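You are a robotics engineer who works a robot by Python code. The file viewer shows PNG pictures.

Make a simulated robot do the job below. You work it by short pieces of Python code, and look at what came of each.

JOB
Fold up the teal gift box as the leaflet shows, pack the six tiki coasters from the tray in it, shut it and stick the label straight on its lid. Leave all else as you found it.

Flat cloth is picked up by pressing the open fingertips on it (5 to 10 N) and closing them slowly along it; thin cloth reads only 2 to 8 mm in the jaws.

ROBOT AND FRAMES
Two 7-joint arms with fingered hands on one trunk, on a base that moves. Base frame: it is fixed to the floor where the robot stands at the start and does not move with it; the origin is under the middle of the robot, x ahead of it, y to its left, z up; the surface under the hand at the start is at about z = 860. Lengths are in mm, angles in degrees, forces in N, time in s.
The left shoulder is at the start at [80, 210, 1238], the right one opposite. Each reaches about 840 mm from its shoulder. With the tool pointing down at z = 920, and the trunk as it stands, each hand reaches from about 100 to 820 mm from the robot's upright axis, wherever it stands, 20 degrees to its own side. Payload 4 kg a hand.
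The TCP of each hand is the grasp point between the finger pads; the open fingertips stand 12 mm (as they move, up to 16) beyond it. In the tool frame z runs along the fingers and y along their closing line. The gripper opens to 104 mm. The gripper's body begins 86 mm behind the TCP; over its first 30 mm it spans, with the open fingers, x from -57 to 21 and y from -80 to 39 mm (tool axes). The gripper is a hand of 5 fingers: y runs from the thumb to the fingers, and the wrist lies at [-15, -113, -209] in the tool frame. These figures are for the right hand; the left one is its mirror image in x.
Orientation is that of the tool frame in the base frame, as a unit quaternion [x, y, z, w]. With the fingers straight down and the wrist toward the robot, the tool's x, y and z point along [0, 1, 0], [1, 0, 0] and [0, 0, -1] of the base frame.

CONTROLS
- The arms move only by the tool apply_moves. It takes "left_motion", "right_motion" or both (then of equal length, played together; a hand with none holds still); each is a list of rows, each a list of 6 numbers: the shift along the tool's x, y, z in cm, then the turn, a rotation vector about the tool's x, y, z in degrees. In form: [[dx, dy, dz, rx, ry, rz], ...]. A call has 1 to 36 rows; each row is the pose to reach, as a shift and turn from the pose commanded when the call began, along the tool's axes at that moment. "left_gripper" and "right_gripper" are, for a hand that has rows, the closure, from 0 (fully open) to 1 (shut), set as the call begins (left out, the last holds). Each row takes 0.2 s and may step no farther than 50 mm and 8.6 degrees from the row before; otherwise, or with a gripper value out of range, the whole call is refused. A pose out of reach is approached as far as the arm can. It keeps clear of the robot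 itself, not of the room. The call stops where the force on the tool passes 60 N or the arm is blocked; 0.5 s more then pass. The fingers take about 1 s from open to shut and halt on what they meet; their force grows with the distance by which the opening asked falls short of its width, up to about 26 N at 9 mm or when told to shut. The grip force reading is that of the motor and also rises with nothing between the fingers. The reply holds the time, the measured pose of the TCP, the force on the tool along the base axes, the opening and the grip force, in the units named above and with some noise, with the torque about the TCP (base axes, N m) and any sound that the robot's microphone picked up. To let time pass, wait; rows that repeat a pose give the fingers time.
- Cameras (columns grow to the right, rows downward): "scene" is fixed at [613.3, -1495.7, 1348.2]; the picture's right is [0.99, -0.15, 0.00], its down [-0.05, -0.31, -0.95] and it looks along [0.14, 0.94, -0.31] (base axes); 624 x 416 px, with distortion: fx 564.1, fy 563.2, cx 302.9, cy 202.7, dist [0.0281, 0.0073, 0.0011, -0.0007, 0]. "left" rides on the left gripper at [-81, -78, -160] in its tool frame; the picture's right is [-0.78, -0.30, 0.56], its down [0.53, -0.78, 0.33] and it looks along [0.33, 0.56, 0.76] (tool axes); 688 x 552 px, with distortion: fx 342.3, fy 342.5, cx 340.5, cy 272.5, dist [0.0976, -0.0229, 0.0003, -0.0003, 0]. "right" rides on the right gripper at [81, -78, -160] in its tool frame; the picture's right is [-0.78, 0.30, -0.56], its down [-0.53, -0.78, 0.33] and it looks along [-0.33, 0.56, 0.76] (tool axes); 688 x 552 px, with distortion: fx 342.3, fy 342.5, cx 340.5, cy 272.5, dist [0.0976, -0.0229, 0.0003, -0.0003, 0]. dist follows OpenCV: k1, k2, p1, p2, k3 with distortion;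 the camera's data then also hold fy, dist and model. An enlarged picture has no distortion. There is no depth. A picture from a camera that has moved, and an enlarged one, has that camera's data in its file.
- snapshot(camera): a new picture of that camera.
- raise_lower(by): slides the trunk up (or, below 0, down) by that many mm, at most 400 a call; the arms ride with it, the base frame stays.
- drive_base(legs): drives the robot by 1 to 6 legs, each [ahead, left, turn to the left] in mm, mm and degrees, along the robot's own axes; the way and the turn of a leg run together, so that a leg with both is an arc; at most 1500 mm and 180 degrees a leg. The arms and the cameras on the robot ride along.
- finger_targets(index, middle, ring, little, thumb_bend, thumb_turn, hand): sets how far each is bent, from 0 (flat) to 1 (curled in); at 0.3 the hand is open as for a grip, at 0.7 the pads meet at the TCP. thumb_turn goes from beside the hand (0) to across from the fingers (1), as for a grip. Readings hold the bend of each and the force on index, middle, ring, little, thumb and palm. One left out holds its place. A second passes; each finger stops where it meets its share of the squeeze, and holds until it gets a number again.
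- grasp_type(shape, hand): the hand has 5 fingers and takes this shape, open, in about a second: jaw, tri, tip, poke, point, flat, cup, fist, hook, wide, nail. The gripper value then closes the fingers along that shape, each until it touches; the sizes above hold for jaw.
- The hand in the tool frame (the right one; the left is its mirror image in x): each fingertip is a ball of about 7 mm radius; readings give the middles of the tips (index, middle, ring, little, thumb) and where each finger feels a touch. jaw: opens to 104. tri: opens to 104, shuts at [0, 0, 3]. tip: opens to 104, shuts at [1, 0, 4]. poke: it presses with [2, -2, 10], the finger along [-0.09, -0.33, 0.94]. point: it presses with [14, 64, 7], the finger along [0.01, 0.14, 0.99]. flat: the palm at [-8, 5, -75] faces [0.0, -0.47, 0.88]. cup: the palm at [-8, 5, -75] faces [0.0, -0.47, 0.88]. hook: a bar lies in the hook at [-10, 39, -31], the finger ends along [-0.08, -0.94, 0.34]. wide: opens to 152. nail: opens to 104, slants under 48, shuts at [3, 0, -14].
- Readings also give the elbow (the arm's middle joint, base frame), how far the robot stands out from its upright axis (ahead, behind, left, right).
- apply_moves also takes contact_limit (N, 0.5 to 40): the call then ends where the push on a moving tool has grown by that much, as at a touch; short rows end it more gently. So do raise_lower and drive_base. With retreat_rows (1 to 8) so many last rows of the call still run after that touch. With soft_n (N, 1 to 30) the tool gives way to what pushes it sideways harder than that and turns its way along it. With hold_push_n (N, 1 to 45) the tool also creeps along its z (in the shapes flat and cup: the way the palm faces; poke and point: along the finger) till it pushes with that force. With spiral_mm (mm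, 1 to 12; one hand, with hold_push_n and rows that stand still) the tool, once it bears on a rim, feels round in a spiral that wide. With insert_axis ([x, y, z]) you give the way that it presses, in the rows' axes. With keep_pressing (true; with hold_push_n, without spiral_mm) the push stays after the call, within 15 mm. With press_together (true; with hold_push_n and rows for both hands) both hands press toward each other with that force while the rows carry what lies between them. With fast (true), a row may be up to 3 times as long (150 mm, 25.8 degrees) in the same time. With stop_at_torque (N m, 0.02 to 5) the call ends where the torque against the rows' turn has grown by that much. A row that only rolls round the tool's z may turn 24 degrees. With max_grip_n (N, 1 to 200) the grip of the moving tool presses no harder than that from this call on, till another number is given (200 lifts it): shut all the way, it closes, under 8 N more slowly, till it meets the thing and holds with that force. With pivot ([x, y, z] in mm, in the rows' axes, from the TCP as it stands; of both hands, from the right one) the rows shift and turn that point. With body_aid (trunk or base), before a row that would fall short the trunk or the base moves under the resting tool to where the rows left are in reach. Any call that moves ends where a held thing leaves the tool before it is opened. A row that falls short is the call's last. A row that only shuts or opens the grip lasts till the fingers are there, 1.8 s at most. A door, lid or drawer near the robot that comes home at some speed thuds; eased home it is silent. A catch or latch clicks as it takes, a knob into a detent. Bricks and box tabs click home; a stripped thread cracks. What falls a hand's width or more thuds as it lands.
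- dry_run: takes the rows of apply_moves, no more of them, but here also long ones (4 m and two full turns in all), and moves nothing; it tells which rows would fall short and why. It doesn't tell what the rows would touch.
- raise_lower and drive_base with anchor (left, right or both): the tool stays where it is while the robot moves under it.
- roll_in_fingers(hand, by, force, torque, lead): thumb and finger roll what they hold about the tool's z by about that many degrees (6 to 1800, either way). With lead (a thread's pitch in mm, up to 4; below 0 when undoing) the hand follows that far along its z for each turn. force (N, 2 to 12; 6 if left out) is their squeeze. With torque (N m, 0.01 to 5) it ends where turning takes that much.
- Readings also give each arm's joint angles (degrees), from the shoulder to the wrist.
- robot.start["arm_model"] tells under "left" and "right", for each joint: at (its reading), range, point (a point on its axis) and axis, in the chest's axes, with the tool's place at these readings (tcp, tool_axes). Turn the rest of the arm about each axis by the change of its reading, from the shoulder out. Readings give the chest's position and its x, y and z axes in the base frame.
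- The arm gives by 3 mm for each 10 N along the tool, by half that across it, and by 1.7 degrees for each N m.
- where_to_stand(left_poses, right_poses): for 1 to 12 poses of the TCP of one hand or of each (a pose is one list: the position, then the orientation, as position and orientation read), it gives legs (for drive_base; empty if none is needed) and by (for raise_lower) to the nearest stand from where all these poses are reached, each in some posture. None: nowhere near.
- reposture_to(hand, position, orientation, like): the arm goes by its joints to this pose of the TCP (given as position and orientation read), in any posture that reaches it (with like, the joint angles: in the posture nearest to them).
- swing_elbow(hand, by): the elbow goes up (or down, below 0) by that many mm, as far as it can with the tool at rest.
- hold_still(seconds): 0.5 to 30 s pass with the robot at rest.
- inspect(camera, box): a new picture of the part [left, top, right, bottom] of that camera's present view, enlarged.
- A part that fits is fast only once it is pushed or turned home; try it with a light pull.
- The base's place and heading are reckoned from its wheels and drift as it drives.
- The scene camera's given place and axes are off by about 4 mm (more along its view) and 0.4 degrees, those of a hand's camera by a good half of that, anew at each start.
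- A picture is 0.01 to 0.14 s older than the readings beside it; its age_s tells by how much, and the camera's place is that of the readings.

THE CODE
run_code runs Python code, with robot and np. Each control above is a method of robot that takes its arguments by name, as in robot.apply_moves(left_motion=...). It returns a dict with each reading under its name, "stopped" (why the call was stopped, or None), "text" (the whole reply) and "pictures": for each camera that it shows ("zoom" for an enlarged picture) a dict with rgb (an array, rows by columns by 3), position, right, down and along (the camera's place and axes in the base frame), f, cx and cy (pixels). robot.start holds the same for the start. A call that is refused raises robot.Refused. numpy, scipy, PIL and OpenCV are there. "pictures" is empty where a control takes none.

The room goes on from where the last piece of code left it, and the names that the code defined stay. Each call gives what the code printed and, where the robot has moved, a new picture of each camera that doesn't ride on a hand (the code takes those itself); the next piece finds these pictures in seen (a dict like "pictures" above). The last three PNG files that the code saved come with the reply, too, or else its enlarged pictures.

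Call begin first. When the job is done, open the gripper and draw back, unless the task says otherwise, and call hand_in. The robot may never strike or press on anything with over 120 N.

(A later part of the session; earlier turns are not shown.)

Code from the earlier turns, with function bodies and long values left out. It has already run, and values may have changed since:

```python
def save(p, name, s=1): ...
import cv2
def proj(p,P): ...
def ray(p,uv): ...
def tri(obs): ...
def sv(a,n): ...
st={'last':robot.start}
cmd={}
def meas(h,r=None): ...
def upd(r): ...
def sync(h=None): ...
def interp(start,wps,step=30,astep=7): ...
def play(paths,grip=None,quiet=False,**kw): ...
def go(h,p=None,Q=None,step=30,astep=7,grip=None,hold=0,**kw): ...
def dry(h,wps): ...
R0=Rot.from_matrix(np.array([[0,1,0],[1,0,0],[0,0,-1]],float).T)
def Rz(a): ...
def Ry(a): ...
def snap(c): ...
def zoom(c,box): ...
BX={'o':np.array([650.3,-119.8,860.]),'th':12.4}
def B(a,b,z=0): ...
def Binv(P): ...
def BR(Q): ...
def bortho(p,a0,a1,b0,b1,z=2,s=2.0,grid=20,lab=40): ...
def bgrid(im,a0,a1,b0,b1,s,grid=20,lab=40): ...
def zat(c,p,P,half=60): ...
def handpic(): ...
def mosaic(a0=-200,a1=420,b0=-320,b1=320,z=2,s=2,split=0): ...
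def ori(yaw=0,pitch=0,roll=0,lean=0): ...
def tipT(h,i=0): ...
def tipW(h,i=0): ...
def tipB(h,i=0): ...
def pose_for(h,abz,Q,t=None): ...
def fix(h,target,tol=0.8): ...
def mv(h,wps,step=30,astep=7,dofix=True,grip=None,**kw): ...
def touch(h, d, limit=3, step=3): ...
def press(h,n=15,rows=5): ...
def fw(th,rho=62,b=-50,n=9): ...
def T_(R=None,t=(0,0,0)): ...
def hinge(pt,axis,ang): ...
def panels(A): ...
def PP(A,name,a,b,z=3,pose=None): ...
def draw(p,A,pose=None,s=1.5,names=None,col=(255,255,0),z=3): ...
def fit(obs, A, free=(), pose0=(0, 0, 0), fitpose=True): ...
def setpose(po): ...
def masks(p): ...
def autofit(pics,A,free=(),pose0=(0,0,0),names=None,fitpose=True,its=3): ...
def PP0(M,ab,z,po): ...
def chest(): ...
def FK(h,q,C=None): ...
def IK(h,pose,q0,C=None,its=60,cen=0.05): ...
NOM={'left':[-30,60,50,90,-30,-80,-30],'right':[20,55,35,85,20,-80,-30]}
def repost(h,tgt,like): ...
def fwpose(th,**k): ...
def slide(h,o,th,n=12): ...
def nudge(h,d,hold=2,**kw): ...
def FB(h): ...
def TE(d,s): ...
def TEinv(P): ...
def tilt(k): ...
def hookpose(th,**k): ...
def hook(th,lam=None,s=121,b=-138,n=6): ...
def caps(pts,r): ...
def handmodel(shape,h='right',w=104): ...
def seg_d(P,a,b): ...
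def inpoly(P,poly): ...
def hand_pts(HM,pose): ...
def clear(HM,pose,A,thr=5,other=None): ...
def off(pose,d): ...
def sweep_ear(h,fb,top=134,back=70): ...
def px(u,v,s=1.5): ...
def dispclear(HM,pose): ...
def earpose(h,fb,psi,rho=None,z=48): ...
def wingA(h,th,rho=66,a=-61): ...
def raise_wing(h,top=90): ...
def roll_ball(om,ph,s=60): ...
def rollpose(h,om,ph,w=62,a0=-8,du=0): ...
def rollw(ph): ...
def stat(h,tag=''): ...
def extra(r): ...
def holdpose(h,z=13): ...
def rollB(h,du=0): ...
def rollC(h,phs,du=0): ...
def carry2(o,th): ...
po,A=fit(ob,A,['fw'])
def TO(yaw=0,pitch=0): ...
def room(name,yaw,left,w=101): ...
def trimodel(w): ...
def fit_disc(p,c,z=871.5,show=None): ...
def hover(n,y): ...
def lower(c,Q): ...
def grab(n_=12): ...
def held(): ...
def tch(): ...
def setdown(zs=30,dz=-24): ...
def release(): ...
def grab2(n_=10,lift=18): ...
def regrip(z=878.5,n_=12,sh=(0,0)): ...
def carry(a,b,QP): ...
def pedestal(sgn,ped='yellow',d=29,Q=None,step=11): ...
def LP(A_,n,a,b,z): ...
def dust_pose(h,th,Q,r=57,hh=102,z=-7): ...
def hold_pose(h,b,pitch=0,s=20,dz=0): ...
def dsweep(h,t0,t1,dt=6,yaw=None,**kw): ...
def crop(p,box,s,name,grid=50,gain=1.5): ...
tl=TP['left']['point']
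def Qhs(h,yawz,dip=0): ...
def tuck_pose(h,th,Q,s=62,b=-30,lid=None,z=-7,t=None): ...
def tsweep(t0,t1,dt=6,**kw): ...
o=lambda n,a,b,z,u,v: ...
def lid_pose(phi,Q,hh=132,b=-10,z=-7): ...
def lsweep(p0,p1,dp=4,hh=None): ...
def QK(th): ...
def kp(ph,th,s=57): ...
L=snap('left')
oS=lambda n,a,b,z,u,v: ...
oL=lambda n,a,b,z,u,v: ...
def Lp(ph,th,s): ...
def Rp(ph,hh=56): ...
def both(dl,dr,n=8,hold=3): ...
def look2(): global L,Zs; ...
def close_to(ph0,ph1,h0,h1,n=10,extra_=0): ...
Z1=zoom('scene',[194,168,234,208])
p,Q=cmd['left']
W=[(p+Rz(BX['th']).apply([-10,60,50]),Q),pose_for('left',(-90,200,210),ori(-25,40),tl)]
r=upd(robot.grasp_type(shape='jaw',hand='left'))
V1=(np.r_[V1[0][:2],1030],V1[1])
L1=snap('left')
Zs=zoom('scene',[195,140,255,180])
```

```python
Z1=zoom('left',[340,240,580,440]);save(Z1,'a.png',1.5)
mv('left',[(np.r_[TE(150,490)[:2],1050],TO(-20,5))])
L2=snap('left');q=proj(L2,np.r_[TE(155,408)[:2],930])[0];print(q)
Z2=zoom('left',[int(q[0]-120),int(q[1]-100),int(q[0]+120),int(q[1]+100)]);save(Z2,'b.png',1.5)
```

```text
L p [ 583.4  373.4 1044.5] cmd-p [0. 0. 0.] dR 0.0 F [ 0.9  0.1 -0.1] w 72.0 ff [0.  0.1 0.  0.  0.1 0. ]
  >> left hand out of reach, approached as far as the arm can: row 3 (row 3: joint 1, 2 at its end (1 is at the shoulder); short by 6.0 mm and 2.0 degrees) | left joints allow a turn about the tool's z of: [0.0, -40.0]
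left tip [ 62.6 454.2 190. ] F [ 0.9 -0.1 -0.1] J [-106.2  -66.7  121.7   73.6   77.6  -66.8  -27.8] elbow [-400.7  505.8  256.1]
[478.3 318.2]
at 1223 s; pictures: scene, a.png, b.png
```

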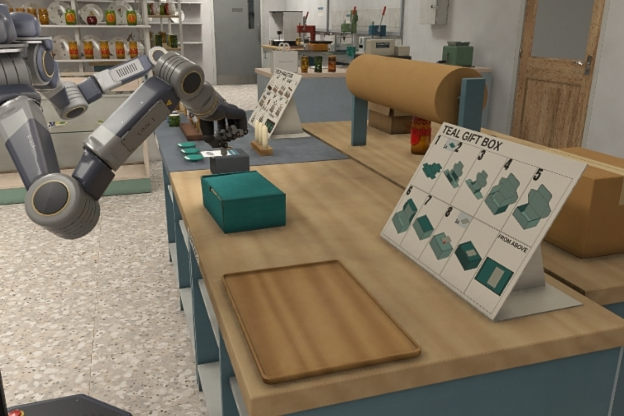

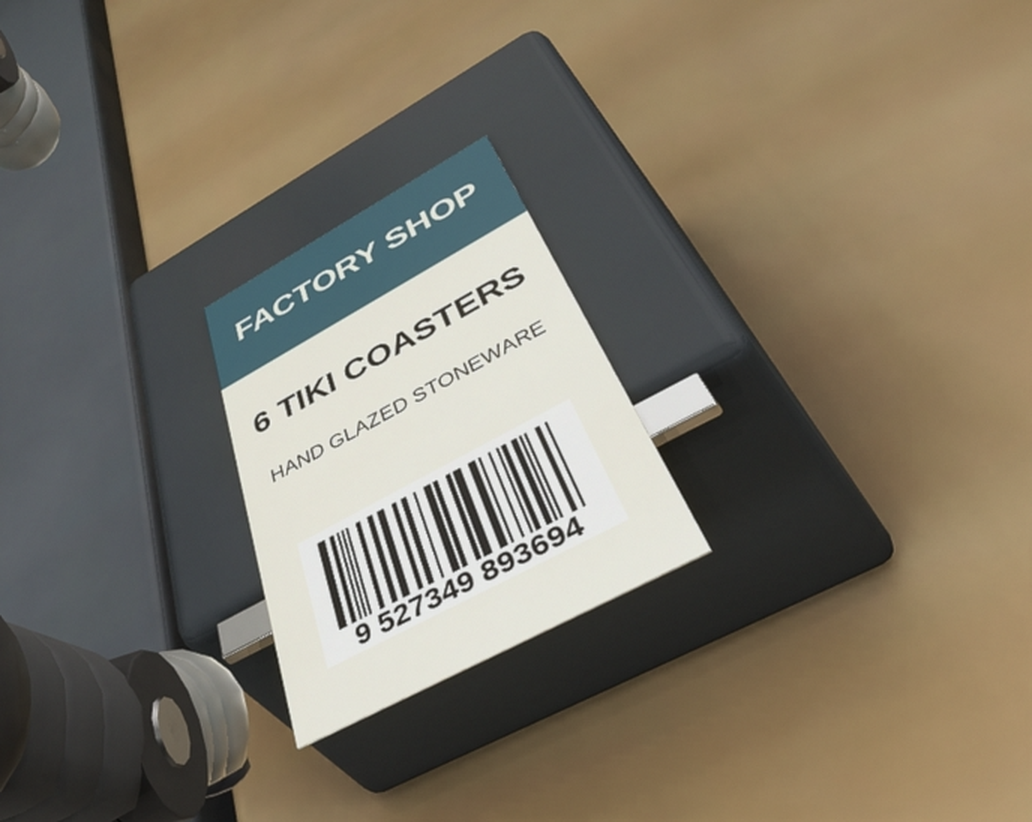

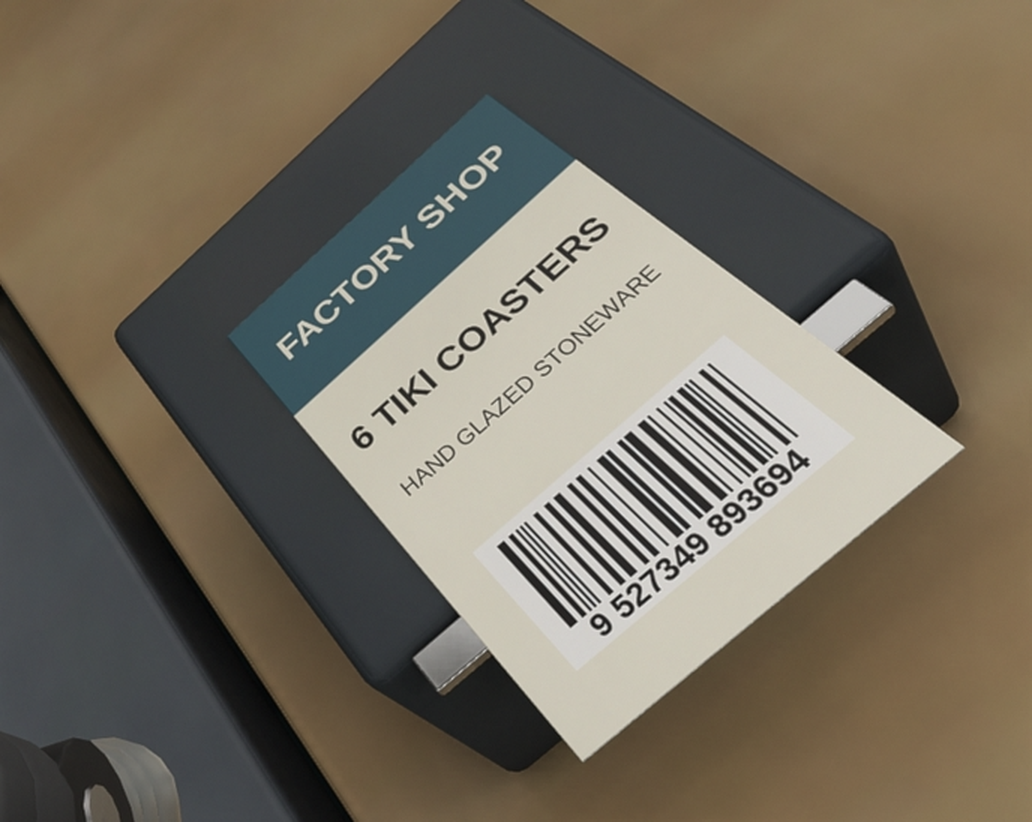

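```python
pts={'FL':((204,306),(228,335),(412,98)),'FR':((488,136),(487,95),(459,149)),'NR':((711,550),(964,447),(92,174)),'NL':((297,747),(583,761),(57,121)),'barR':((718,406),(893,304),None),'barL':((223,656),(438,689),None)}
LB={}
for k,(u1,u2,u3) in pts.items():
    X,e=tri([(Z1,px(*u1)),(Z2,px(*u2))]);s=''
    if u3: X3,e3=tri([(Z1,px(*u1)),(Z2,px(*u2)),(Zs,u3)]);s=(X3,e3)
    LB[k]=X;print(k,X,e,s,'TE',TEinv(X))
for a_,b_ in(('FL','FR'),('NL','NR'),('FL','NL'),('FR','NR')): d=LB[a_]-LB[b_];print(a_,b_,np.linalg.norm(d).round(1),np.degrees(np.arctan2(d[1],d[0])).round(1))
R=snap('right');save(R,'a.png')
```

```text
FL [666.2 359.7 939.4] [0.6, 0.6] (array([667.5, 360.5, 935.8]), [1.7, 1.7, 3.0]) TE [210.8 442.5  79.4]
FR [679.9 285.9 936.5] [0.6, 0.6] (array([679.2, 285.7, 935.4]), [1.0, 1.8, 2.6]) TE [213.2 367.5  76.5]
NR [567.2 268.  937.2] [0.8, 0.8] (array([567. , 267.8, 935. ]), [1.1, 1.7, 2.3]) TE [ 99.  366.8  77.2]
NL [554.7 342.3 938.7] [0.8, 0.8] (array([555. , 343.1, 935.1]), [1.5, 1.7, 2.4]) TE [ 97.9 442.1  78.7]
barR [593.  260.  935.7] [0.9, 0.9]  TE [123.3 355.1  75.7]
barL [576.8 357.5 937.7] [0.9, 0.9]  TE [122.1 453.8  77.7]
FL FR 75.1 100.5
NL NR 75.3 99.5
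FL NL 112.8 8.9
FR NR 114.1 9.0
at 1223 s; pictures: a.png
```

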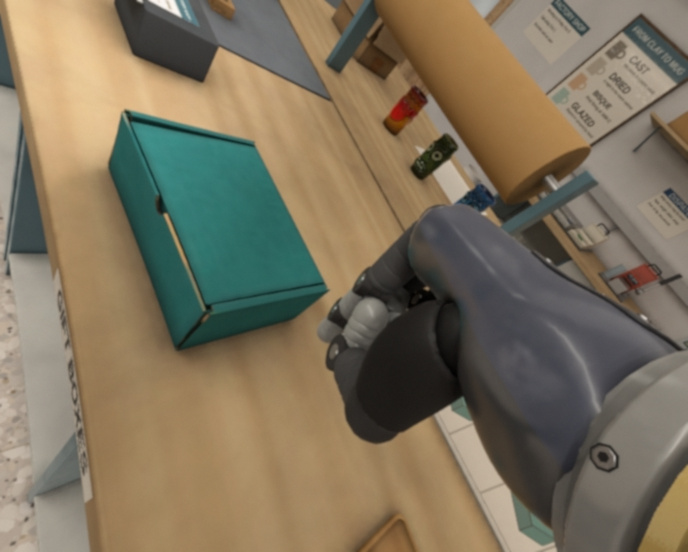

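```python
Za=zoom('scene',[445,232,535,302]);save(Za,'b.png',1.5)
mv('right',[(np.r_[720,-420,1030],TO(-5,20))],dofix=False)
R=snap('right');save(R,'a.png')
```

```text
right tip [ -16.5 -327.7  167.4] F [ 0.1 -0.2 -0.3] J [ 60.   41.5 -53.  103.5  26.2 -68.7  13.3] elbow [-437.6 -354.1  150.2]
at 1225 s; pictures: scene, b.png, a.png
```

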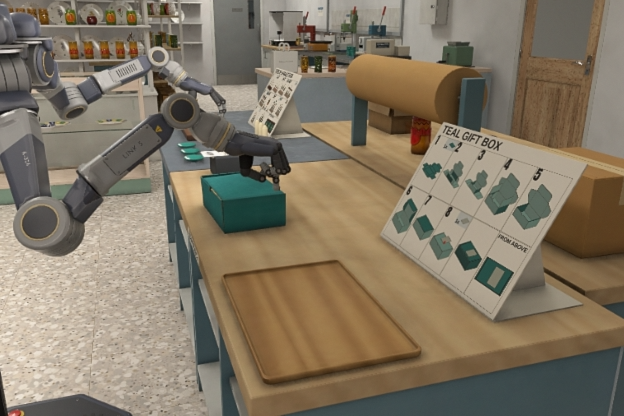

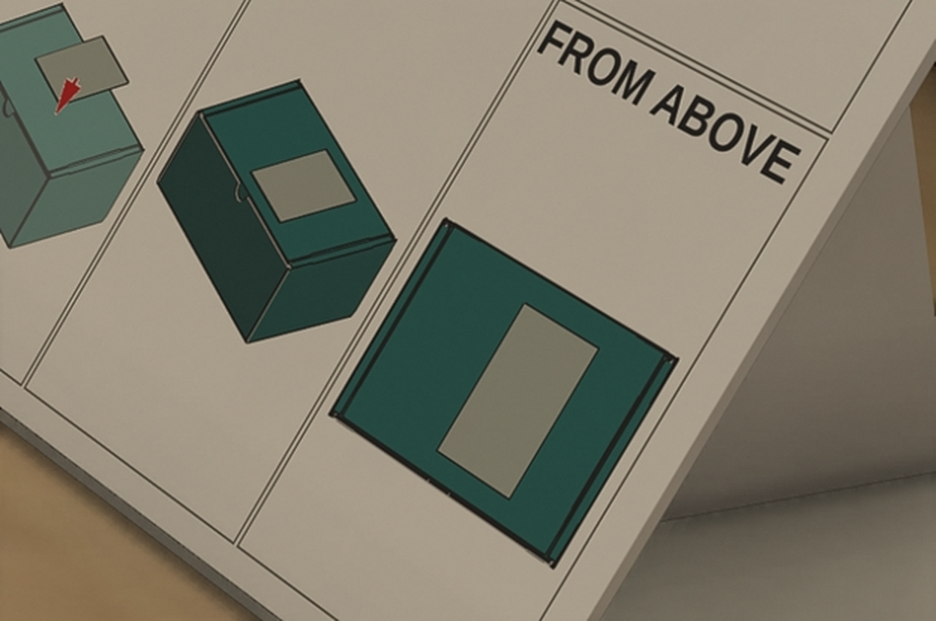

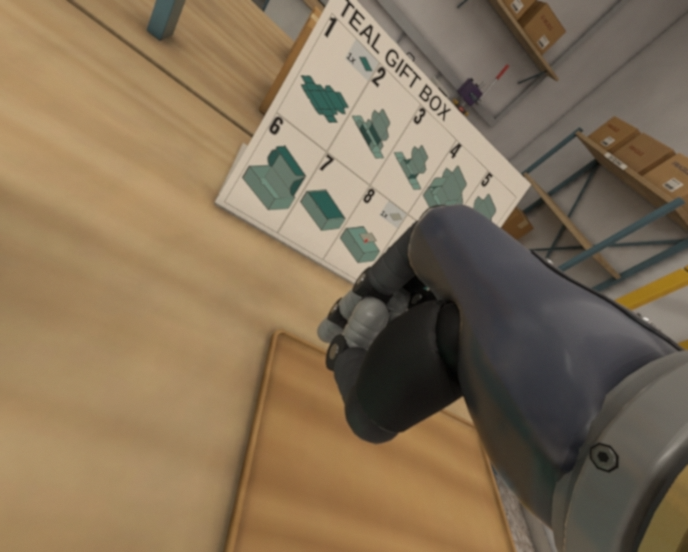

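```python
src=np.float32([(445,218),(679,359),(553,568),(330,414)]);dst=np.float32([(79.5,119.5),(79.5,-119.5),(-79.5,-119.5),(-79.5,119.5)])
H=cv2.getPerspectiveTransform(src,dst)
lab=cv2.perspectiveTransform(np.float32([[(524,303),(599,348),(511,499),(439,451)]]),H)[0];print(lab,lab.mean(0))
print(cv2.perspectiveTransform(np.float32([[(430,481),(448,493)]]),H)[0])
Hs=cv2.getPerspectiveTransform(src,np.float32([(60,60),(60+717,60),(60+717,60+477),(60,60+477)]))
sv(cv2.warpPerspective(cv2.resize(Za['rgb'],None,fx=1.5,fy=1.5,interpolation=cv2.INTER_CUBIC),Hs,(837,600)),'a.png')
```

```text
[[ 57.9  17.9]
 [ 58.5 -57.9]
 [-57.4 -59.6]
 [-57.9  15.8]] [  0.3 -20.9]
[[-78.3   9. ]
 [-78.1 -10.1]]
at 1225 s; pictures: a.png
```

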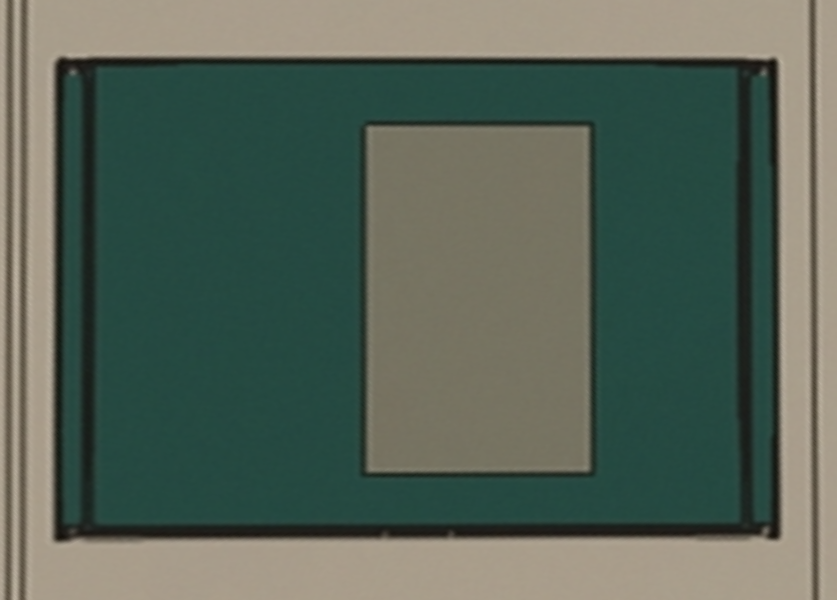

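```python
LN=(LB['NL']+LB['NR'])/2;LF=(LB['FL']+LB['FR'])/2;LTH=9.2
def pick_pose(gy=0,pitch=80,back=0,up=0):
    Q=Rz(LTH)*Ry(90-pitch)*Rz(gy)*Ry(-90)*R0
    c=np.r_[LN[:2],937+up]+Rz(LTH).apply([11-back,0,0])
    return (c-Q.apply([0,0,3.5]),Q)
def place_pose(gy=0,tau=20,up=0):
    Q=BR(Ry(tau)*Rz(gy)*Ry(-90)*R0)
    c=B(57.5-104*np.cos(np.radians(tau)),-20.5,85+104*np.sin(np.radians(tau))+up)
    return (c-Q.apply([0,0,3.5]),Q)
C0=chest()
for bk,lf in[(0,0),(80,0),(130,0),(80,-80),(130,60)]:
    C=C0.copy();C[:3,3]+=Rz(8.7).apply([-bk,lf,0])
    for gy in(0,-15):
        out=[]
        for po_ in(pick_pose(gy),place_pose(gy)):
            best=None
            for q0 in([-30,60,50,90,-30,-80,-30],[40,40,-50,100,30,-30,0],[-25,-19,0,105,34,9,-35]):
                q,e,er,pts_=IK('left',po_,q0,C)
                el=np.linalg.inv(C)@np.r_[pts_[3],1];wr=np.linalg.inv(C)@np.r_[pts_[5],1]
                out.append('%s e%.0f/%.0f el%s'%(np.round(q).astype(int).tolist(),e,er,np.round(el[:3]).astype(int).tolist()))
        print(bk,lf,gy);print('   pick ',out[1],'|',out[2]);print('   place',out[4],'|',out[5])
```

```text
0 0 0
   pick  [97, 25, -89, 63, 6, 54, 23] e0/0 el[41, 334, -272] | [-83, -28, 86, 63, 13, 55, 19] e0/0 el[40, 349, -264]
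   place [-7, 10, -48, 80, -104, -61, 103] e0/0 el[118, 220, -297] | [-18, 8, -35, 80, 73, 58, -76] e0/0 el[108, 213, -299]
0 0 -15
   pick  [82, 25, -61, 52, -20, 68, 48] e0/0 el[78, 331, -275] | [-93, -38, 87, 52, 12, 67, 35] e0/0 el[67, 395, -237]
   place [20, 2, -60, 86, -123, -38, 125] e0/0 el[71, 226, -300] | [-7, 1, -33, 86, 55, 37, -54] e0/0 el[67, 222, -300]
80 0 0
   pick  [60, 26, -49, 48, -3, 55, 25] e0/0 el[124, 321, -275] | [-107, -39, 90, 48, 39, 59, 9] e34/3 el[114, 398, -231]
   place [-8, 24, -47, 67, -97, -59, 108] e0/0 el[186, 211, -280] | [-25, 19, -20, 67, 71, 51, -70] e0/0 el[155, 183, -289]
80 0 -15
   pick  [58, 37, -55, 33, -4, 68, 40] e0/0 el[154, 364, -246] | [-107, -45, 88, 35, 31, 70, 30] e85/9 el[121, 420, -211]
   place [-67, 18, 49, 73, 13, 25, -23] e0/0 el[96, 130, -289] | [-19, 14, -15, 73, 52, 33, -46] e0/0 el[129, 198, -296]
130 0 0
   pick  [48, 36, -50, 33, 10, 58, 20] e0/0 el[177, 343, -250] | [-107, -43, 90, 40, 48, 61, 7] e148/14 el[118, 412, -218]
   place [-8, 33, -49, 56, -93, -58, 114] e0/0 el[229, 203, -259] | [-27, 27, -13, 56, 65, 48, -63] e0/0 el[186, 161, -275]
130 0 -15
   pick  [41, 47, -55, 10, 9, 76, 38] e0/0 el[226, 363, -211] | [-107, -48, 92, 23, 38, 72, 30] e232/23 el[124, 430, -200]
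   place [-50, 25, 38, 62, 4, 26, -15] e0/0 el[141, 115, -277] | [-21, 22, -9, 62, 44, 31, -38] e0/0 el[168, 179, -285]
80 -80 0
   pick  [59, 38, -52, 30, 3, 64, 31] e0/0 el[155, 370, -243] | [-107, -47, 89, 32, 41, 67, 20] e81/8 el[122, 425, -206]
   place [11, 14, -49, 77, -108, -45, 113] e0/0 el[132, 236, -294] | [-9, 11, -23, 77, 63, 40, -64] e0/0 el[116, 212, -298]
80 -80 -15
   pick  [44, 53, -58, 2, 9, 90, 46] e63/9 el[233, 384, -189] | [-107, -50, 83, 26, 35, 78, 37] e79/7 el[126, 436, -192]
   place [4, 8, -26, 80, 34, 24, -27] e0/0 el[99, 221, -299] | [-25, 7, 7, 80, 22, 23, -19] e0/0 el[92, 201, -300]
130 60 0
   pick  [45, 29, -47, 43, 10, 53, 13] e0/0 el[162, 315, -269] | [-107, -39, 90, 48, 50, 58, -3] e145/14 el[113, 396, -234]
   place [-21, 40, -47, 45, -88, -64, 115] e0/0 el[253, 158, -238] | [-36, 35, -10, 45, 66, 54, -63] e0/0 el[206, 121, -256]
130 60 -15
   pick  [45, 38, -54, 30, 5, 64, 32] e0/0 el[190, 348, -242] | [-107, -44, 89, 39, 37, 65, 21] e164/16 el[119, 414, -217]
   place [-61, 36, 55, 53, -11, 32, -14] e0/0 el[145, 57, -249] | [-27, 29, -13, 53, 54, 39, -45] e0/0 el[193, 155, -272]
at 1225 s; pictures: none, as the robot has not moved
```

```python
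mv('right',[(B(-70,-260,230),ori(40,15))],dofix=False)
sync('left');p,Q=cmd['left']
mv('left',[(np.r_[TE(40,400)[:2],1080],TO(-5,25))],dofix=False)
r=upd(robot.drive_base(legs=[[-80,0,0]]));sync();print(r['robot x, y, heading'],r['stopped'])
tg=pick_pose(0,80,back=120,up=130)
q,e,er,pts_=IK('left',tg,[60,26,-49,48,-3,55,25]);print(q,e,er,TEinv(pts_[3]),TEinv(pts_[5]),TEinv(tg[0]),TEinv(meas('left')[0]))
```

```text
right tip [ -70.5 -253.7  230.9] F [-0.2  0.3  0.6] J [ 60.7  58.6 -47.3  94.8  80.6 -83.4 -27.6] elbow [-410.5 -407.7  211.6]
left tip [-33.4 401.2 235.8] F [ 0.2 -0.1 -0.4] J [-83.9 -49.5 118.8 112.1  66.4 -64.2 -10. ] elbow [-500.6  463.1  177.3]
[20.4, -193.4, 8.7] None
[ 41.4   1.9   6.3  94.4 -59.8  49.4  74.1] 0.005795789709237618 0.0035142429736083067 [-438.7  197.1   79.3] [-239.8  416.3  132.1] [-13.9 403.5 207.6] [-44.  402.3 220.8]
at 1231 s; pictures: scene
```

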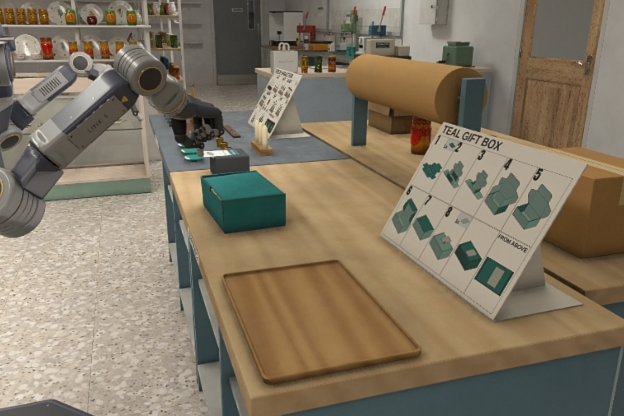

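```python
repost('left',tg,[55,10,-25,92,-25,45,45])
r=upd(robot.grasp_type(shape='tri',hand='left'));sync('left')
print(dry('left',[pick_pose(0,80,back=60,up=0),pick_pose(0,80),pick_pose(0,80,back=20,up=60),place_pose(0,20,up=70),place_pose(0,20)])[:400])
L=snap('left');save(L,'a.png')
```

```text
Traceback (most recent call last):
  File "code162", line 1, in <module>
    repost('left',tg,[55,10,-25,92,-25,45,45])
    ~~~~~~^^^^^^^^^^^^^^^^^^^^^^^^^^^^^^^^^^^^
  File "code16", line 27, in repost
    r=upd(robot.reposture_to(hand=h,position=list(map(float,tgt[0])),orientation=list(map(float,tgt[1].as_quat())),like=list(map(float,like))));sync(h);brief(r,[h]);print(r[h+'_joint angles'],Binv(r[h+'_elbow']))
          ~~~~~~~~~~~~~~~~~~^^^^^^^^^^^^^^^^^^^^^^^^^^^^^^^^^^^^^^^^^^^^^^^^^^^^^^^^^^^^^^^^^^^^^^^^^^^^^^^^^^^^^^^^^^^^^^^^^^^^^^^^^^^^^^^^^^
Refused: it found no way there; nothing moved
at 1231 s; pictures: scene
```

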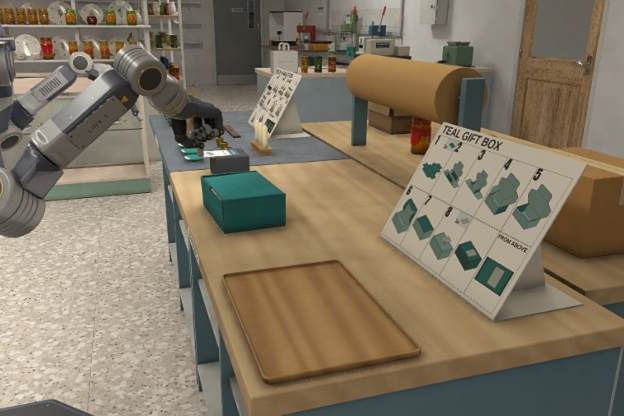

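```python
print(dry('left',[tg])[:300].split('\n')[0])
mv('left',[tg],astep=6)
r=upd(robot.swing_elbow(hand='left',by=-60));sync('left');print(r['left_joint angles'],TEinv(r['left_elbow']),r['stopped'])
print(dry('left',[pick_pose(0,80,back=60,up=0),pick_pose(0,80),pick_pose(0,80,back=20,up=60),place_pose(0,20,up=70),place_pose(0,20)])[:600])
```

```text
every row is in reach
left tip [-115.4  411.3  249.3] F [-0.9 -0.2 -0.1] J [ -69.2   -3.7  114.6   95.   124.   -47.  -106.8] elbow [-577.3  254.4   79. ]
[-69.2, -3.8, 114.6, 95.0, 124.0, -47.0, -106.7] [-452.   208.6   79.5] None
left hand would fall short: row 2, 3, 4, 5 (row 2: joint 1, 5 at its end (1 is at the shoulder); short by 48.0 mm and 0.0 degrees; another posture of the arm reaches the last pose; with body_aid the robot looks for a place from which the rows are in reach)
left fingertips at the last pose, as now bent (base frame): [[648.0, -124.0, 1024.0], [644.0, -108.0, 1024.0], [637.0, -93.0, 1026.0], [622.0, -81.0, 1030.0], [617.0, -125.0, 942.0]]
at 1235 s; pictures: scene
```

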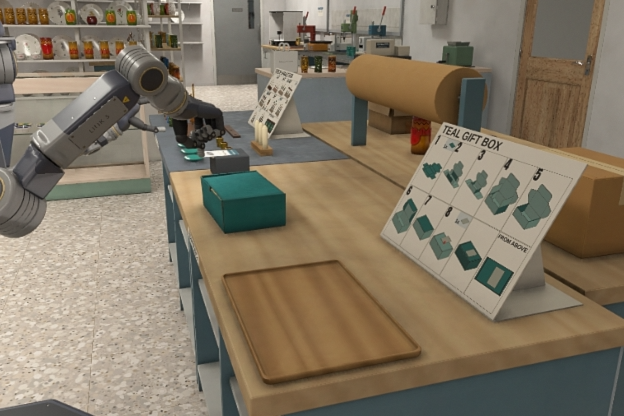

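```python
try:
    repost('left',tg,[50,3,-5,95,-56,47,73])
except robot.Refused as e:
    print('refused',e)
print(dry('left',[pick_pose(0,80,back=60,up=0),pick_pose(0,80),pick_pose(0,80,back=20,up=60),place_pose(0,20,up=70),place_pose(0,20)])[:400])
```

```text
L p [ 449.8  287.1 1067.9] cmd-p [0. 0. 0.] dR 0.0 F [ 0.7  0.4 -0.3] w 72.0 ff [0.1 0.  0.1 0.1 0.  0. ]
[49.1, 1.8, -0.8, 94.7, -59.7, 50.0, 74.7] [-563.2  243.6   78.4]
every row is in reach
left fingertips at the last pose, as now bent (base frame): [[649.0, -124.0, 1021.0], [645.0, -108.0, 1021.0], [638.0, -93.0, 1022.0], [623.0, -81.0, 1027.0], [617.0, -125.0, 939.0]]
at 1240 s; pictures: scene
```

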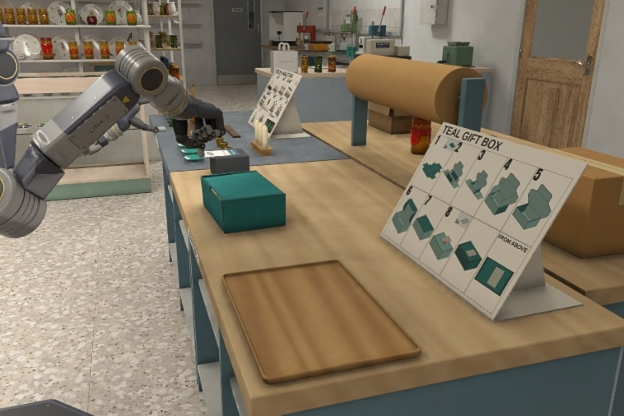

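```python
r=upd(robot.grasp_type(shape='tri',hand='left'));sync('left')
mv('right',[(B(-230,-330,170),ori(30,15))],dofix=False)
mv('left',[pick_pose(0,80,back=100,up=40),pick_pose(0,80,back=55,up=0)],grip=0.68,step=20)
print(st['last']['left_gripper_width'],st['last']['left_fingertips'],[np.round(tipW('left',i),1) for i in(0,1,4)])
L=snap('left');save(L,'a.png',1.5)
Zs=zoom('scene',[165,130,255,190]);save(Zs,'b.png',1.5)
```

```text
right tip [-232.  -327.2  167.4] F [ 0.4 -0.2 -0.4] J [ 82.1  42.7 -49.3 103.7  76.4 -87.5 -36.9] elbow [-588.9 -364.5  149.8]
left tip [-54.4 405.3 100.9] F [0.4 0.3 0. ] J [ 41.7  11.9  -2.4  59.2 -40.1  59.6  43.8] elbow [-522.9  276.8   78.6]
32.6 [[-9.1, 24.0, 3.5], [8.8, 23.3, 4.1], [24.8, -6.8, -54.9], [36.9, -9.0, -62.4], [-0.2, -23.7, 2.7]] [array([523.4, 290. , 960.9]), array([521. , 307.8, 960.1]), array([513. , 297.4, 914.1])]
at 1246 s; pictures: scene, a.png, b.png
```

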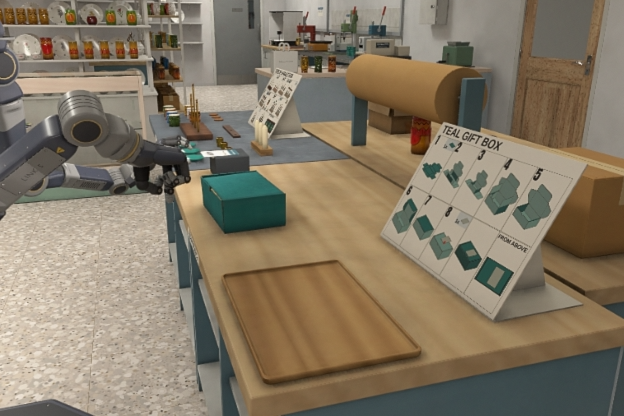

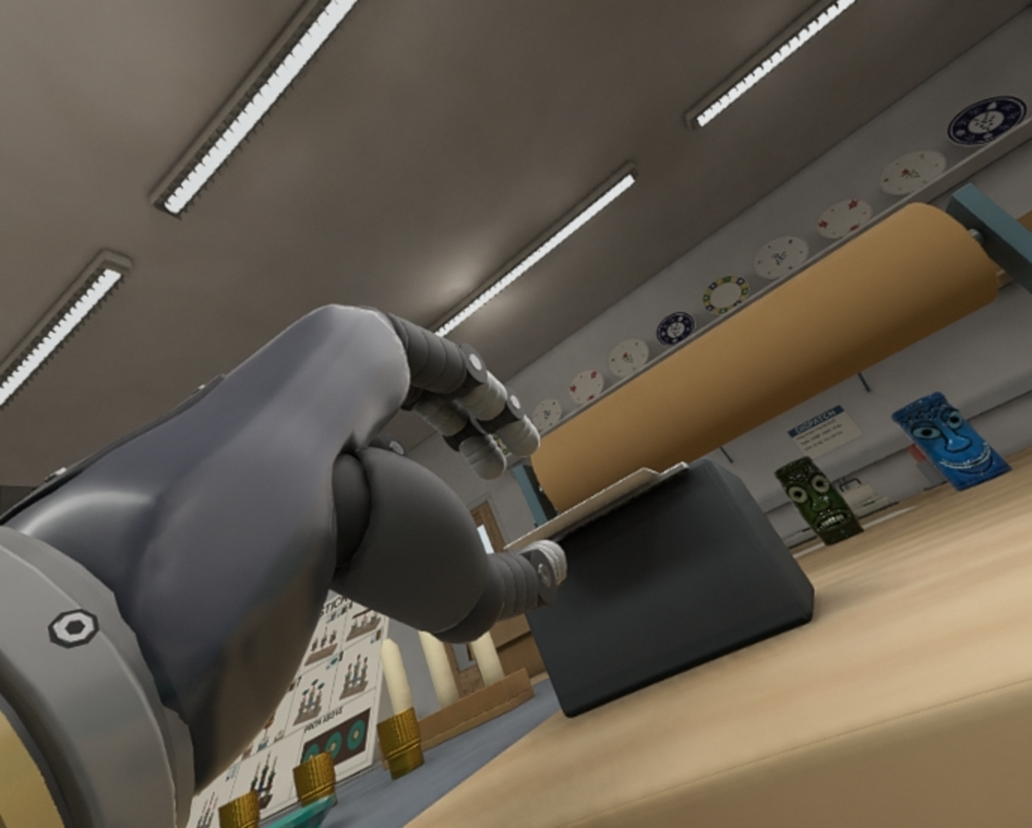

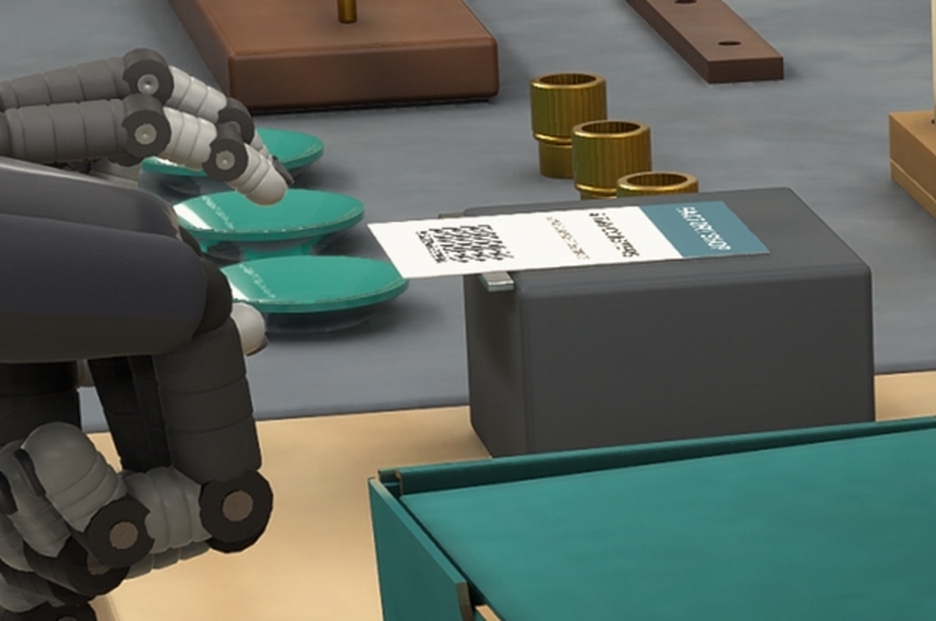

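```python
n_=Rz(LTH).apply([1,0,0])
for k,uv in(('NR',(645,467)),('NL',(503,547))):
    d=ray(L,px(*uv));t=((LB[k]-L['position'])@n_)/(d@n_);X=L['position']+t*d;print(k,X,LB[k])
for i in(0,1,4): print(i,(proj(L,tipW('left',i))[0]+.5)*1.5-.5,(proj(Zs,tipW('left',i))[0]+.5)*1.5-.5)
print([(k,((proj(Zs,LB[k])[0]+.5)*1.5-.5).round()) for k in('NL','NR','FL','FR')])
```

```text
NR [567.2 267.7 939.5] [567.2 268.  937.2]
NL [554.4 344.  940.1] [554.7 342.3 938.7]
0 [526.6 446.1] [260.1 179.2]
1 [493.4 470.4] [254.6 169.7]
4 [548.2 571.4] [236.3 323.7]
[('NL', array([371., 210.])), ('NR', array([408., 266.])), ('FL', array([724., 184.])), ('FR', array([777., 243.]))]
at 1246 s; pictures: none, as the robot has not moved
```

```python
mv('left',[pick_pose(0,80,back=20,up=-1.5)],step=10)
tg=pick_pose(0,80,back=0,up=-1.5)
r=go('left',tg[0],tg[1],step=4,contact_limit=2,hold=1,quiet=True);print(r['stopped'],meas('left')[0]-tg[0])
L=snap('left');Z=zoom('left',[270,230,510,430]);save(Z,'a.png',1.3)
Zs=zoom('scene',[185,135,245,175]);save(Zs,'b.png',1.5)
```

```text
left tip [-19.5 402.3  98.9] F [ 0.8 -0.4 -0.5] J [ 37.7  17.4  -2.5  52.2 -35.9  58.2  38.9] elbow [-498.4  288.1   88.4]
None [ 1.3 -0.3 -0.8]
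at 1249 s; pictures: scene, a.png, b.png
```

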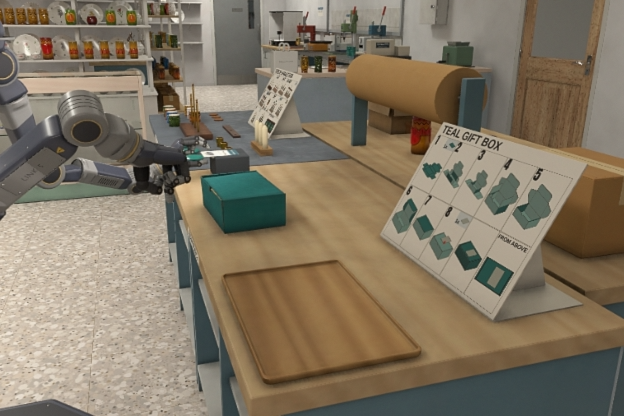

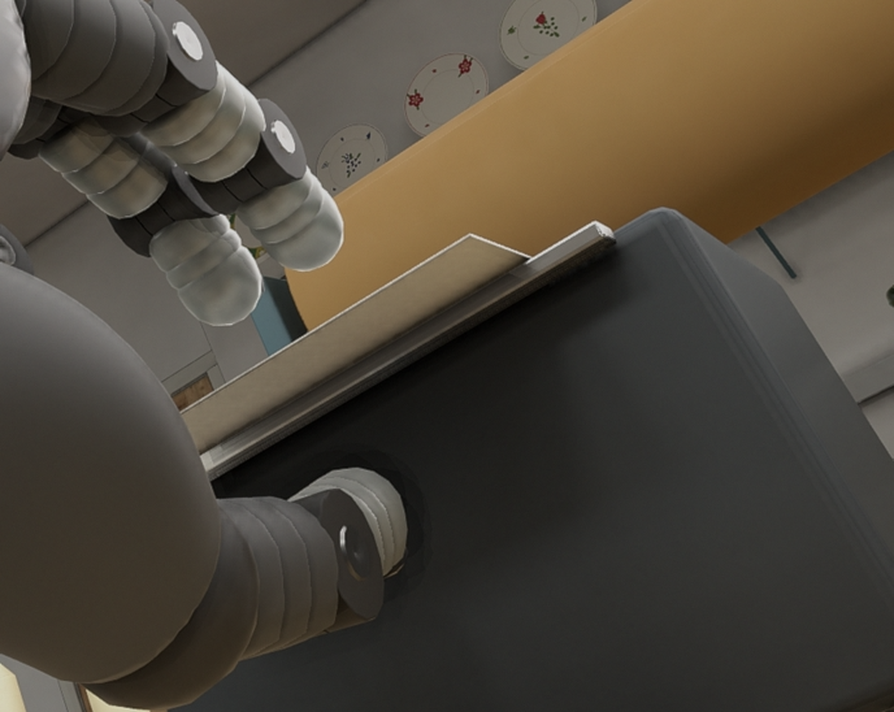

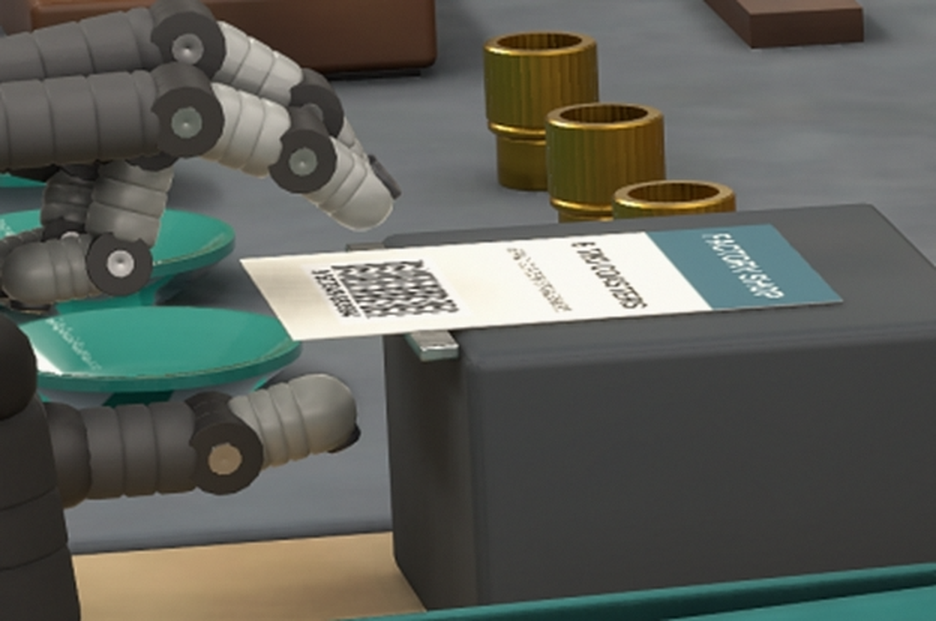

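```python
tg=pick_pose(0,80,back=3.5,up=-1.0)
r=go('left',tg[0],tg[1],step=4,hold=1,quiet=True)
r=upd(robot.apply_moves(left_motion=[[0]*6]*5,left_gripper=0.9,max_grip_n=5));print(r['left_gripper_width'],r['left_finger forces'],r['left_fingertips'])
Zs0=zoom('scene',[185,135,245,175]);save(Zs0,'a.png',1.5)
r=upd(robot.apply_moves(left_motion=[[0]*6]*7,left_gripper=1.0,max_grip_n=5));print(r['left_gripper_width'],r['left_finger forces'],r['left_fingertips'],r.get('left_touch'),r['left_ft_force'],extra(r))
Zs=zoom('scene',[185,135,245,175]);save(Zs,'b.png',1.5)
Z=zoom('left',[270,230,510,430]);save(Z,'c.png',1.3)
```

```text
8.2 [0.0, 0.0, 0.0, 0.0, 0.0, 0.0] [[-8.7, 11.6, 4.3], [8.9, 12.1, 4.2], [24.7, -6.9, -56.1], [37.2, -8.0, -61.3], [0.0, -12.8, 3.1]]
0.0 [4.7, 2.9, 0.0, 0.1, 4.8, 0.0] [[-9.0, 5.5, 5.3], [9.0, 4.8, 4.0], [24.9, -6.1, -64.7], [37.2, -5.5, -69.8], [-0.2, -7.7, 2.9]] [[-8.9, 0.5, 5.1], [9.5, 0.2, 4.6], None, None, [0.0, -0.4, 2.2]] [-0.6, 0.7, 2.1] []
at 1254 s; pictures: scene, a.png, b.png, c.png
```

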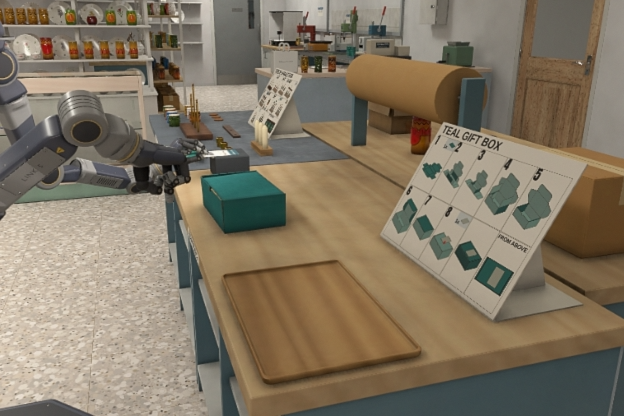

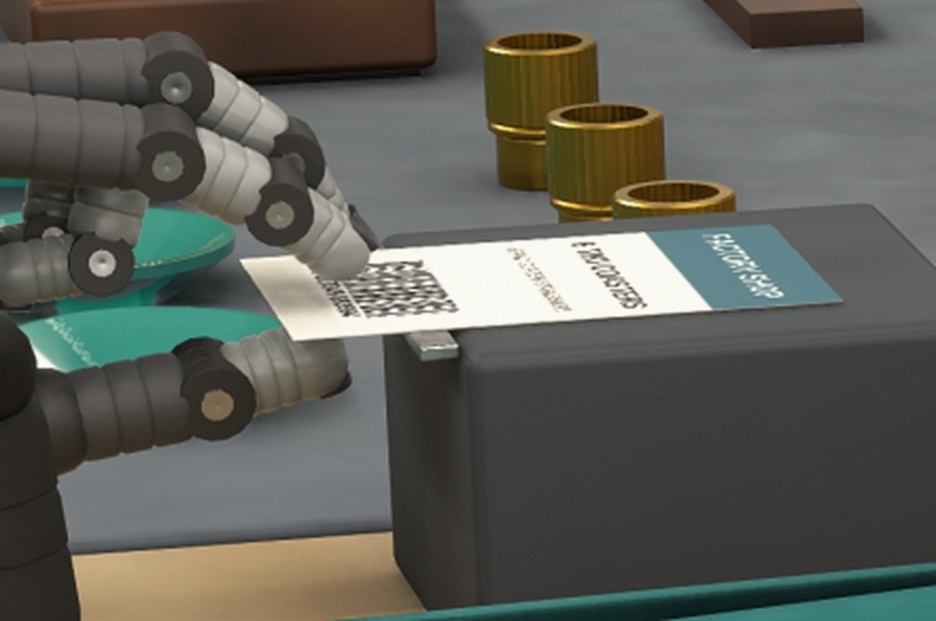

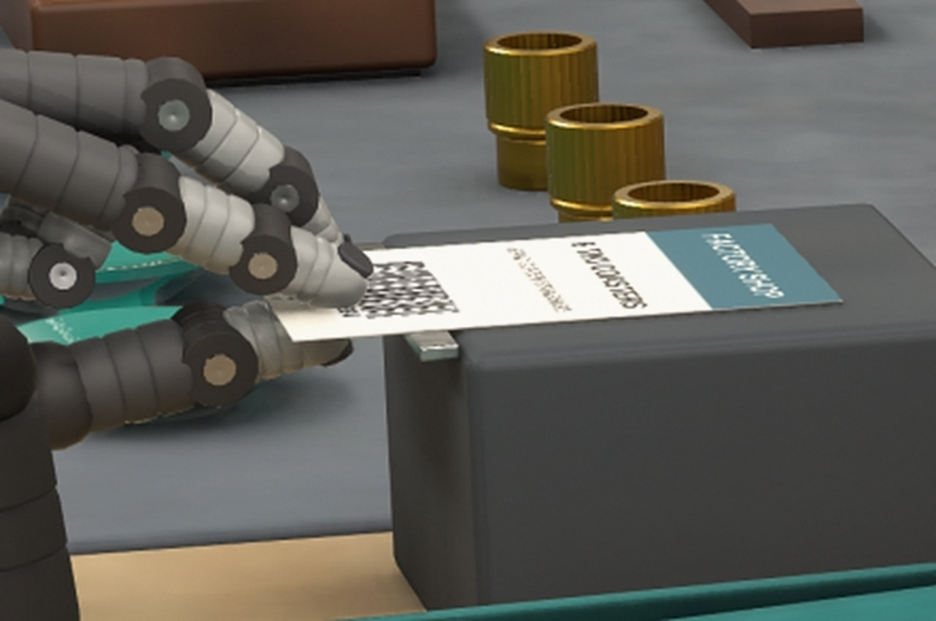

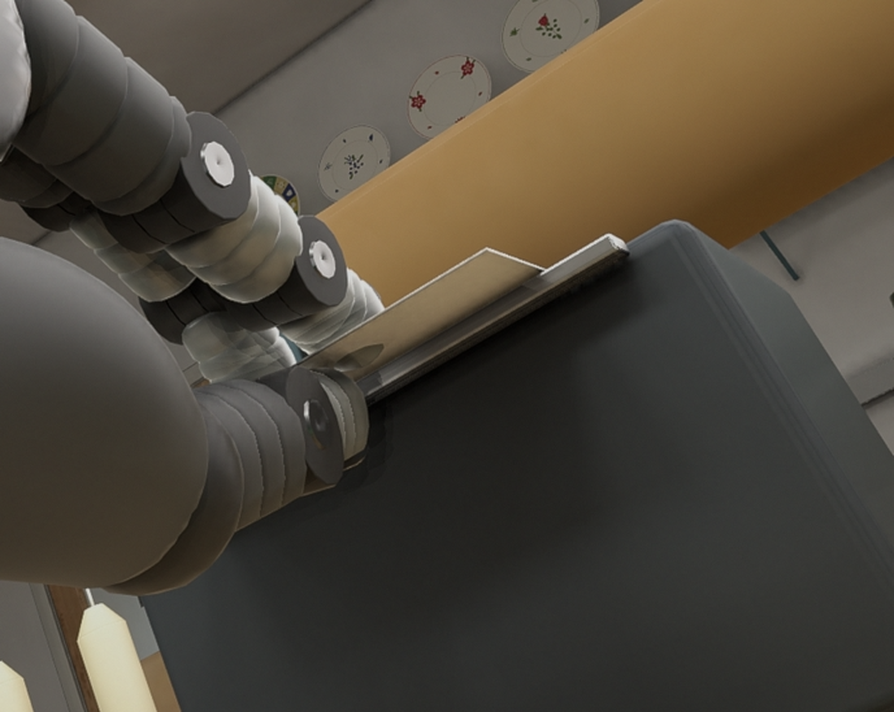

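```python
def lmove(d,step=1.5,lim=8,hold=2):
    p,Q=cmd['left'];t=(p+Rz(LTH).apply(d),Q)
    r=play({'left':interp(cmd['left'],[t],step)+[t]*hold},quiet=True,contact_limit=lim)
    print(np.round(meas('left')[0],1),'F',Rz(-LTH).apply(r['left_ft_force']),r['left_finger forces'],r['left_gripper_width'],r['stopped'],extra(r))
lmove([-3,0,2])
Zs0=zoom('scene',[185,135,245,175]);save(Zs0,'a.png',1.5)
lmove([-4,0,3])
Zs=zoom('scene',[185,135,245,175]);save(Zs,'b.png',1.5)
```

```text
[564.8 306.  938.1] F [ 4.1  0.3 -0.1] [3.3, 1.9, 0.0, 0.0, 5.0, 0.0] 0.0 None []
[558.1 305.2 941.6] F [ 0.4 -0.2  0. ] [3.4, 2.2, 0.0, 0.0, 5.7, 0.1] 0.0 None []
at 1257 s; pictures: scene, a.png, b.png
```

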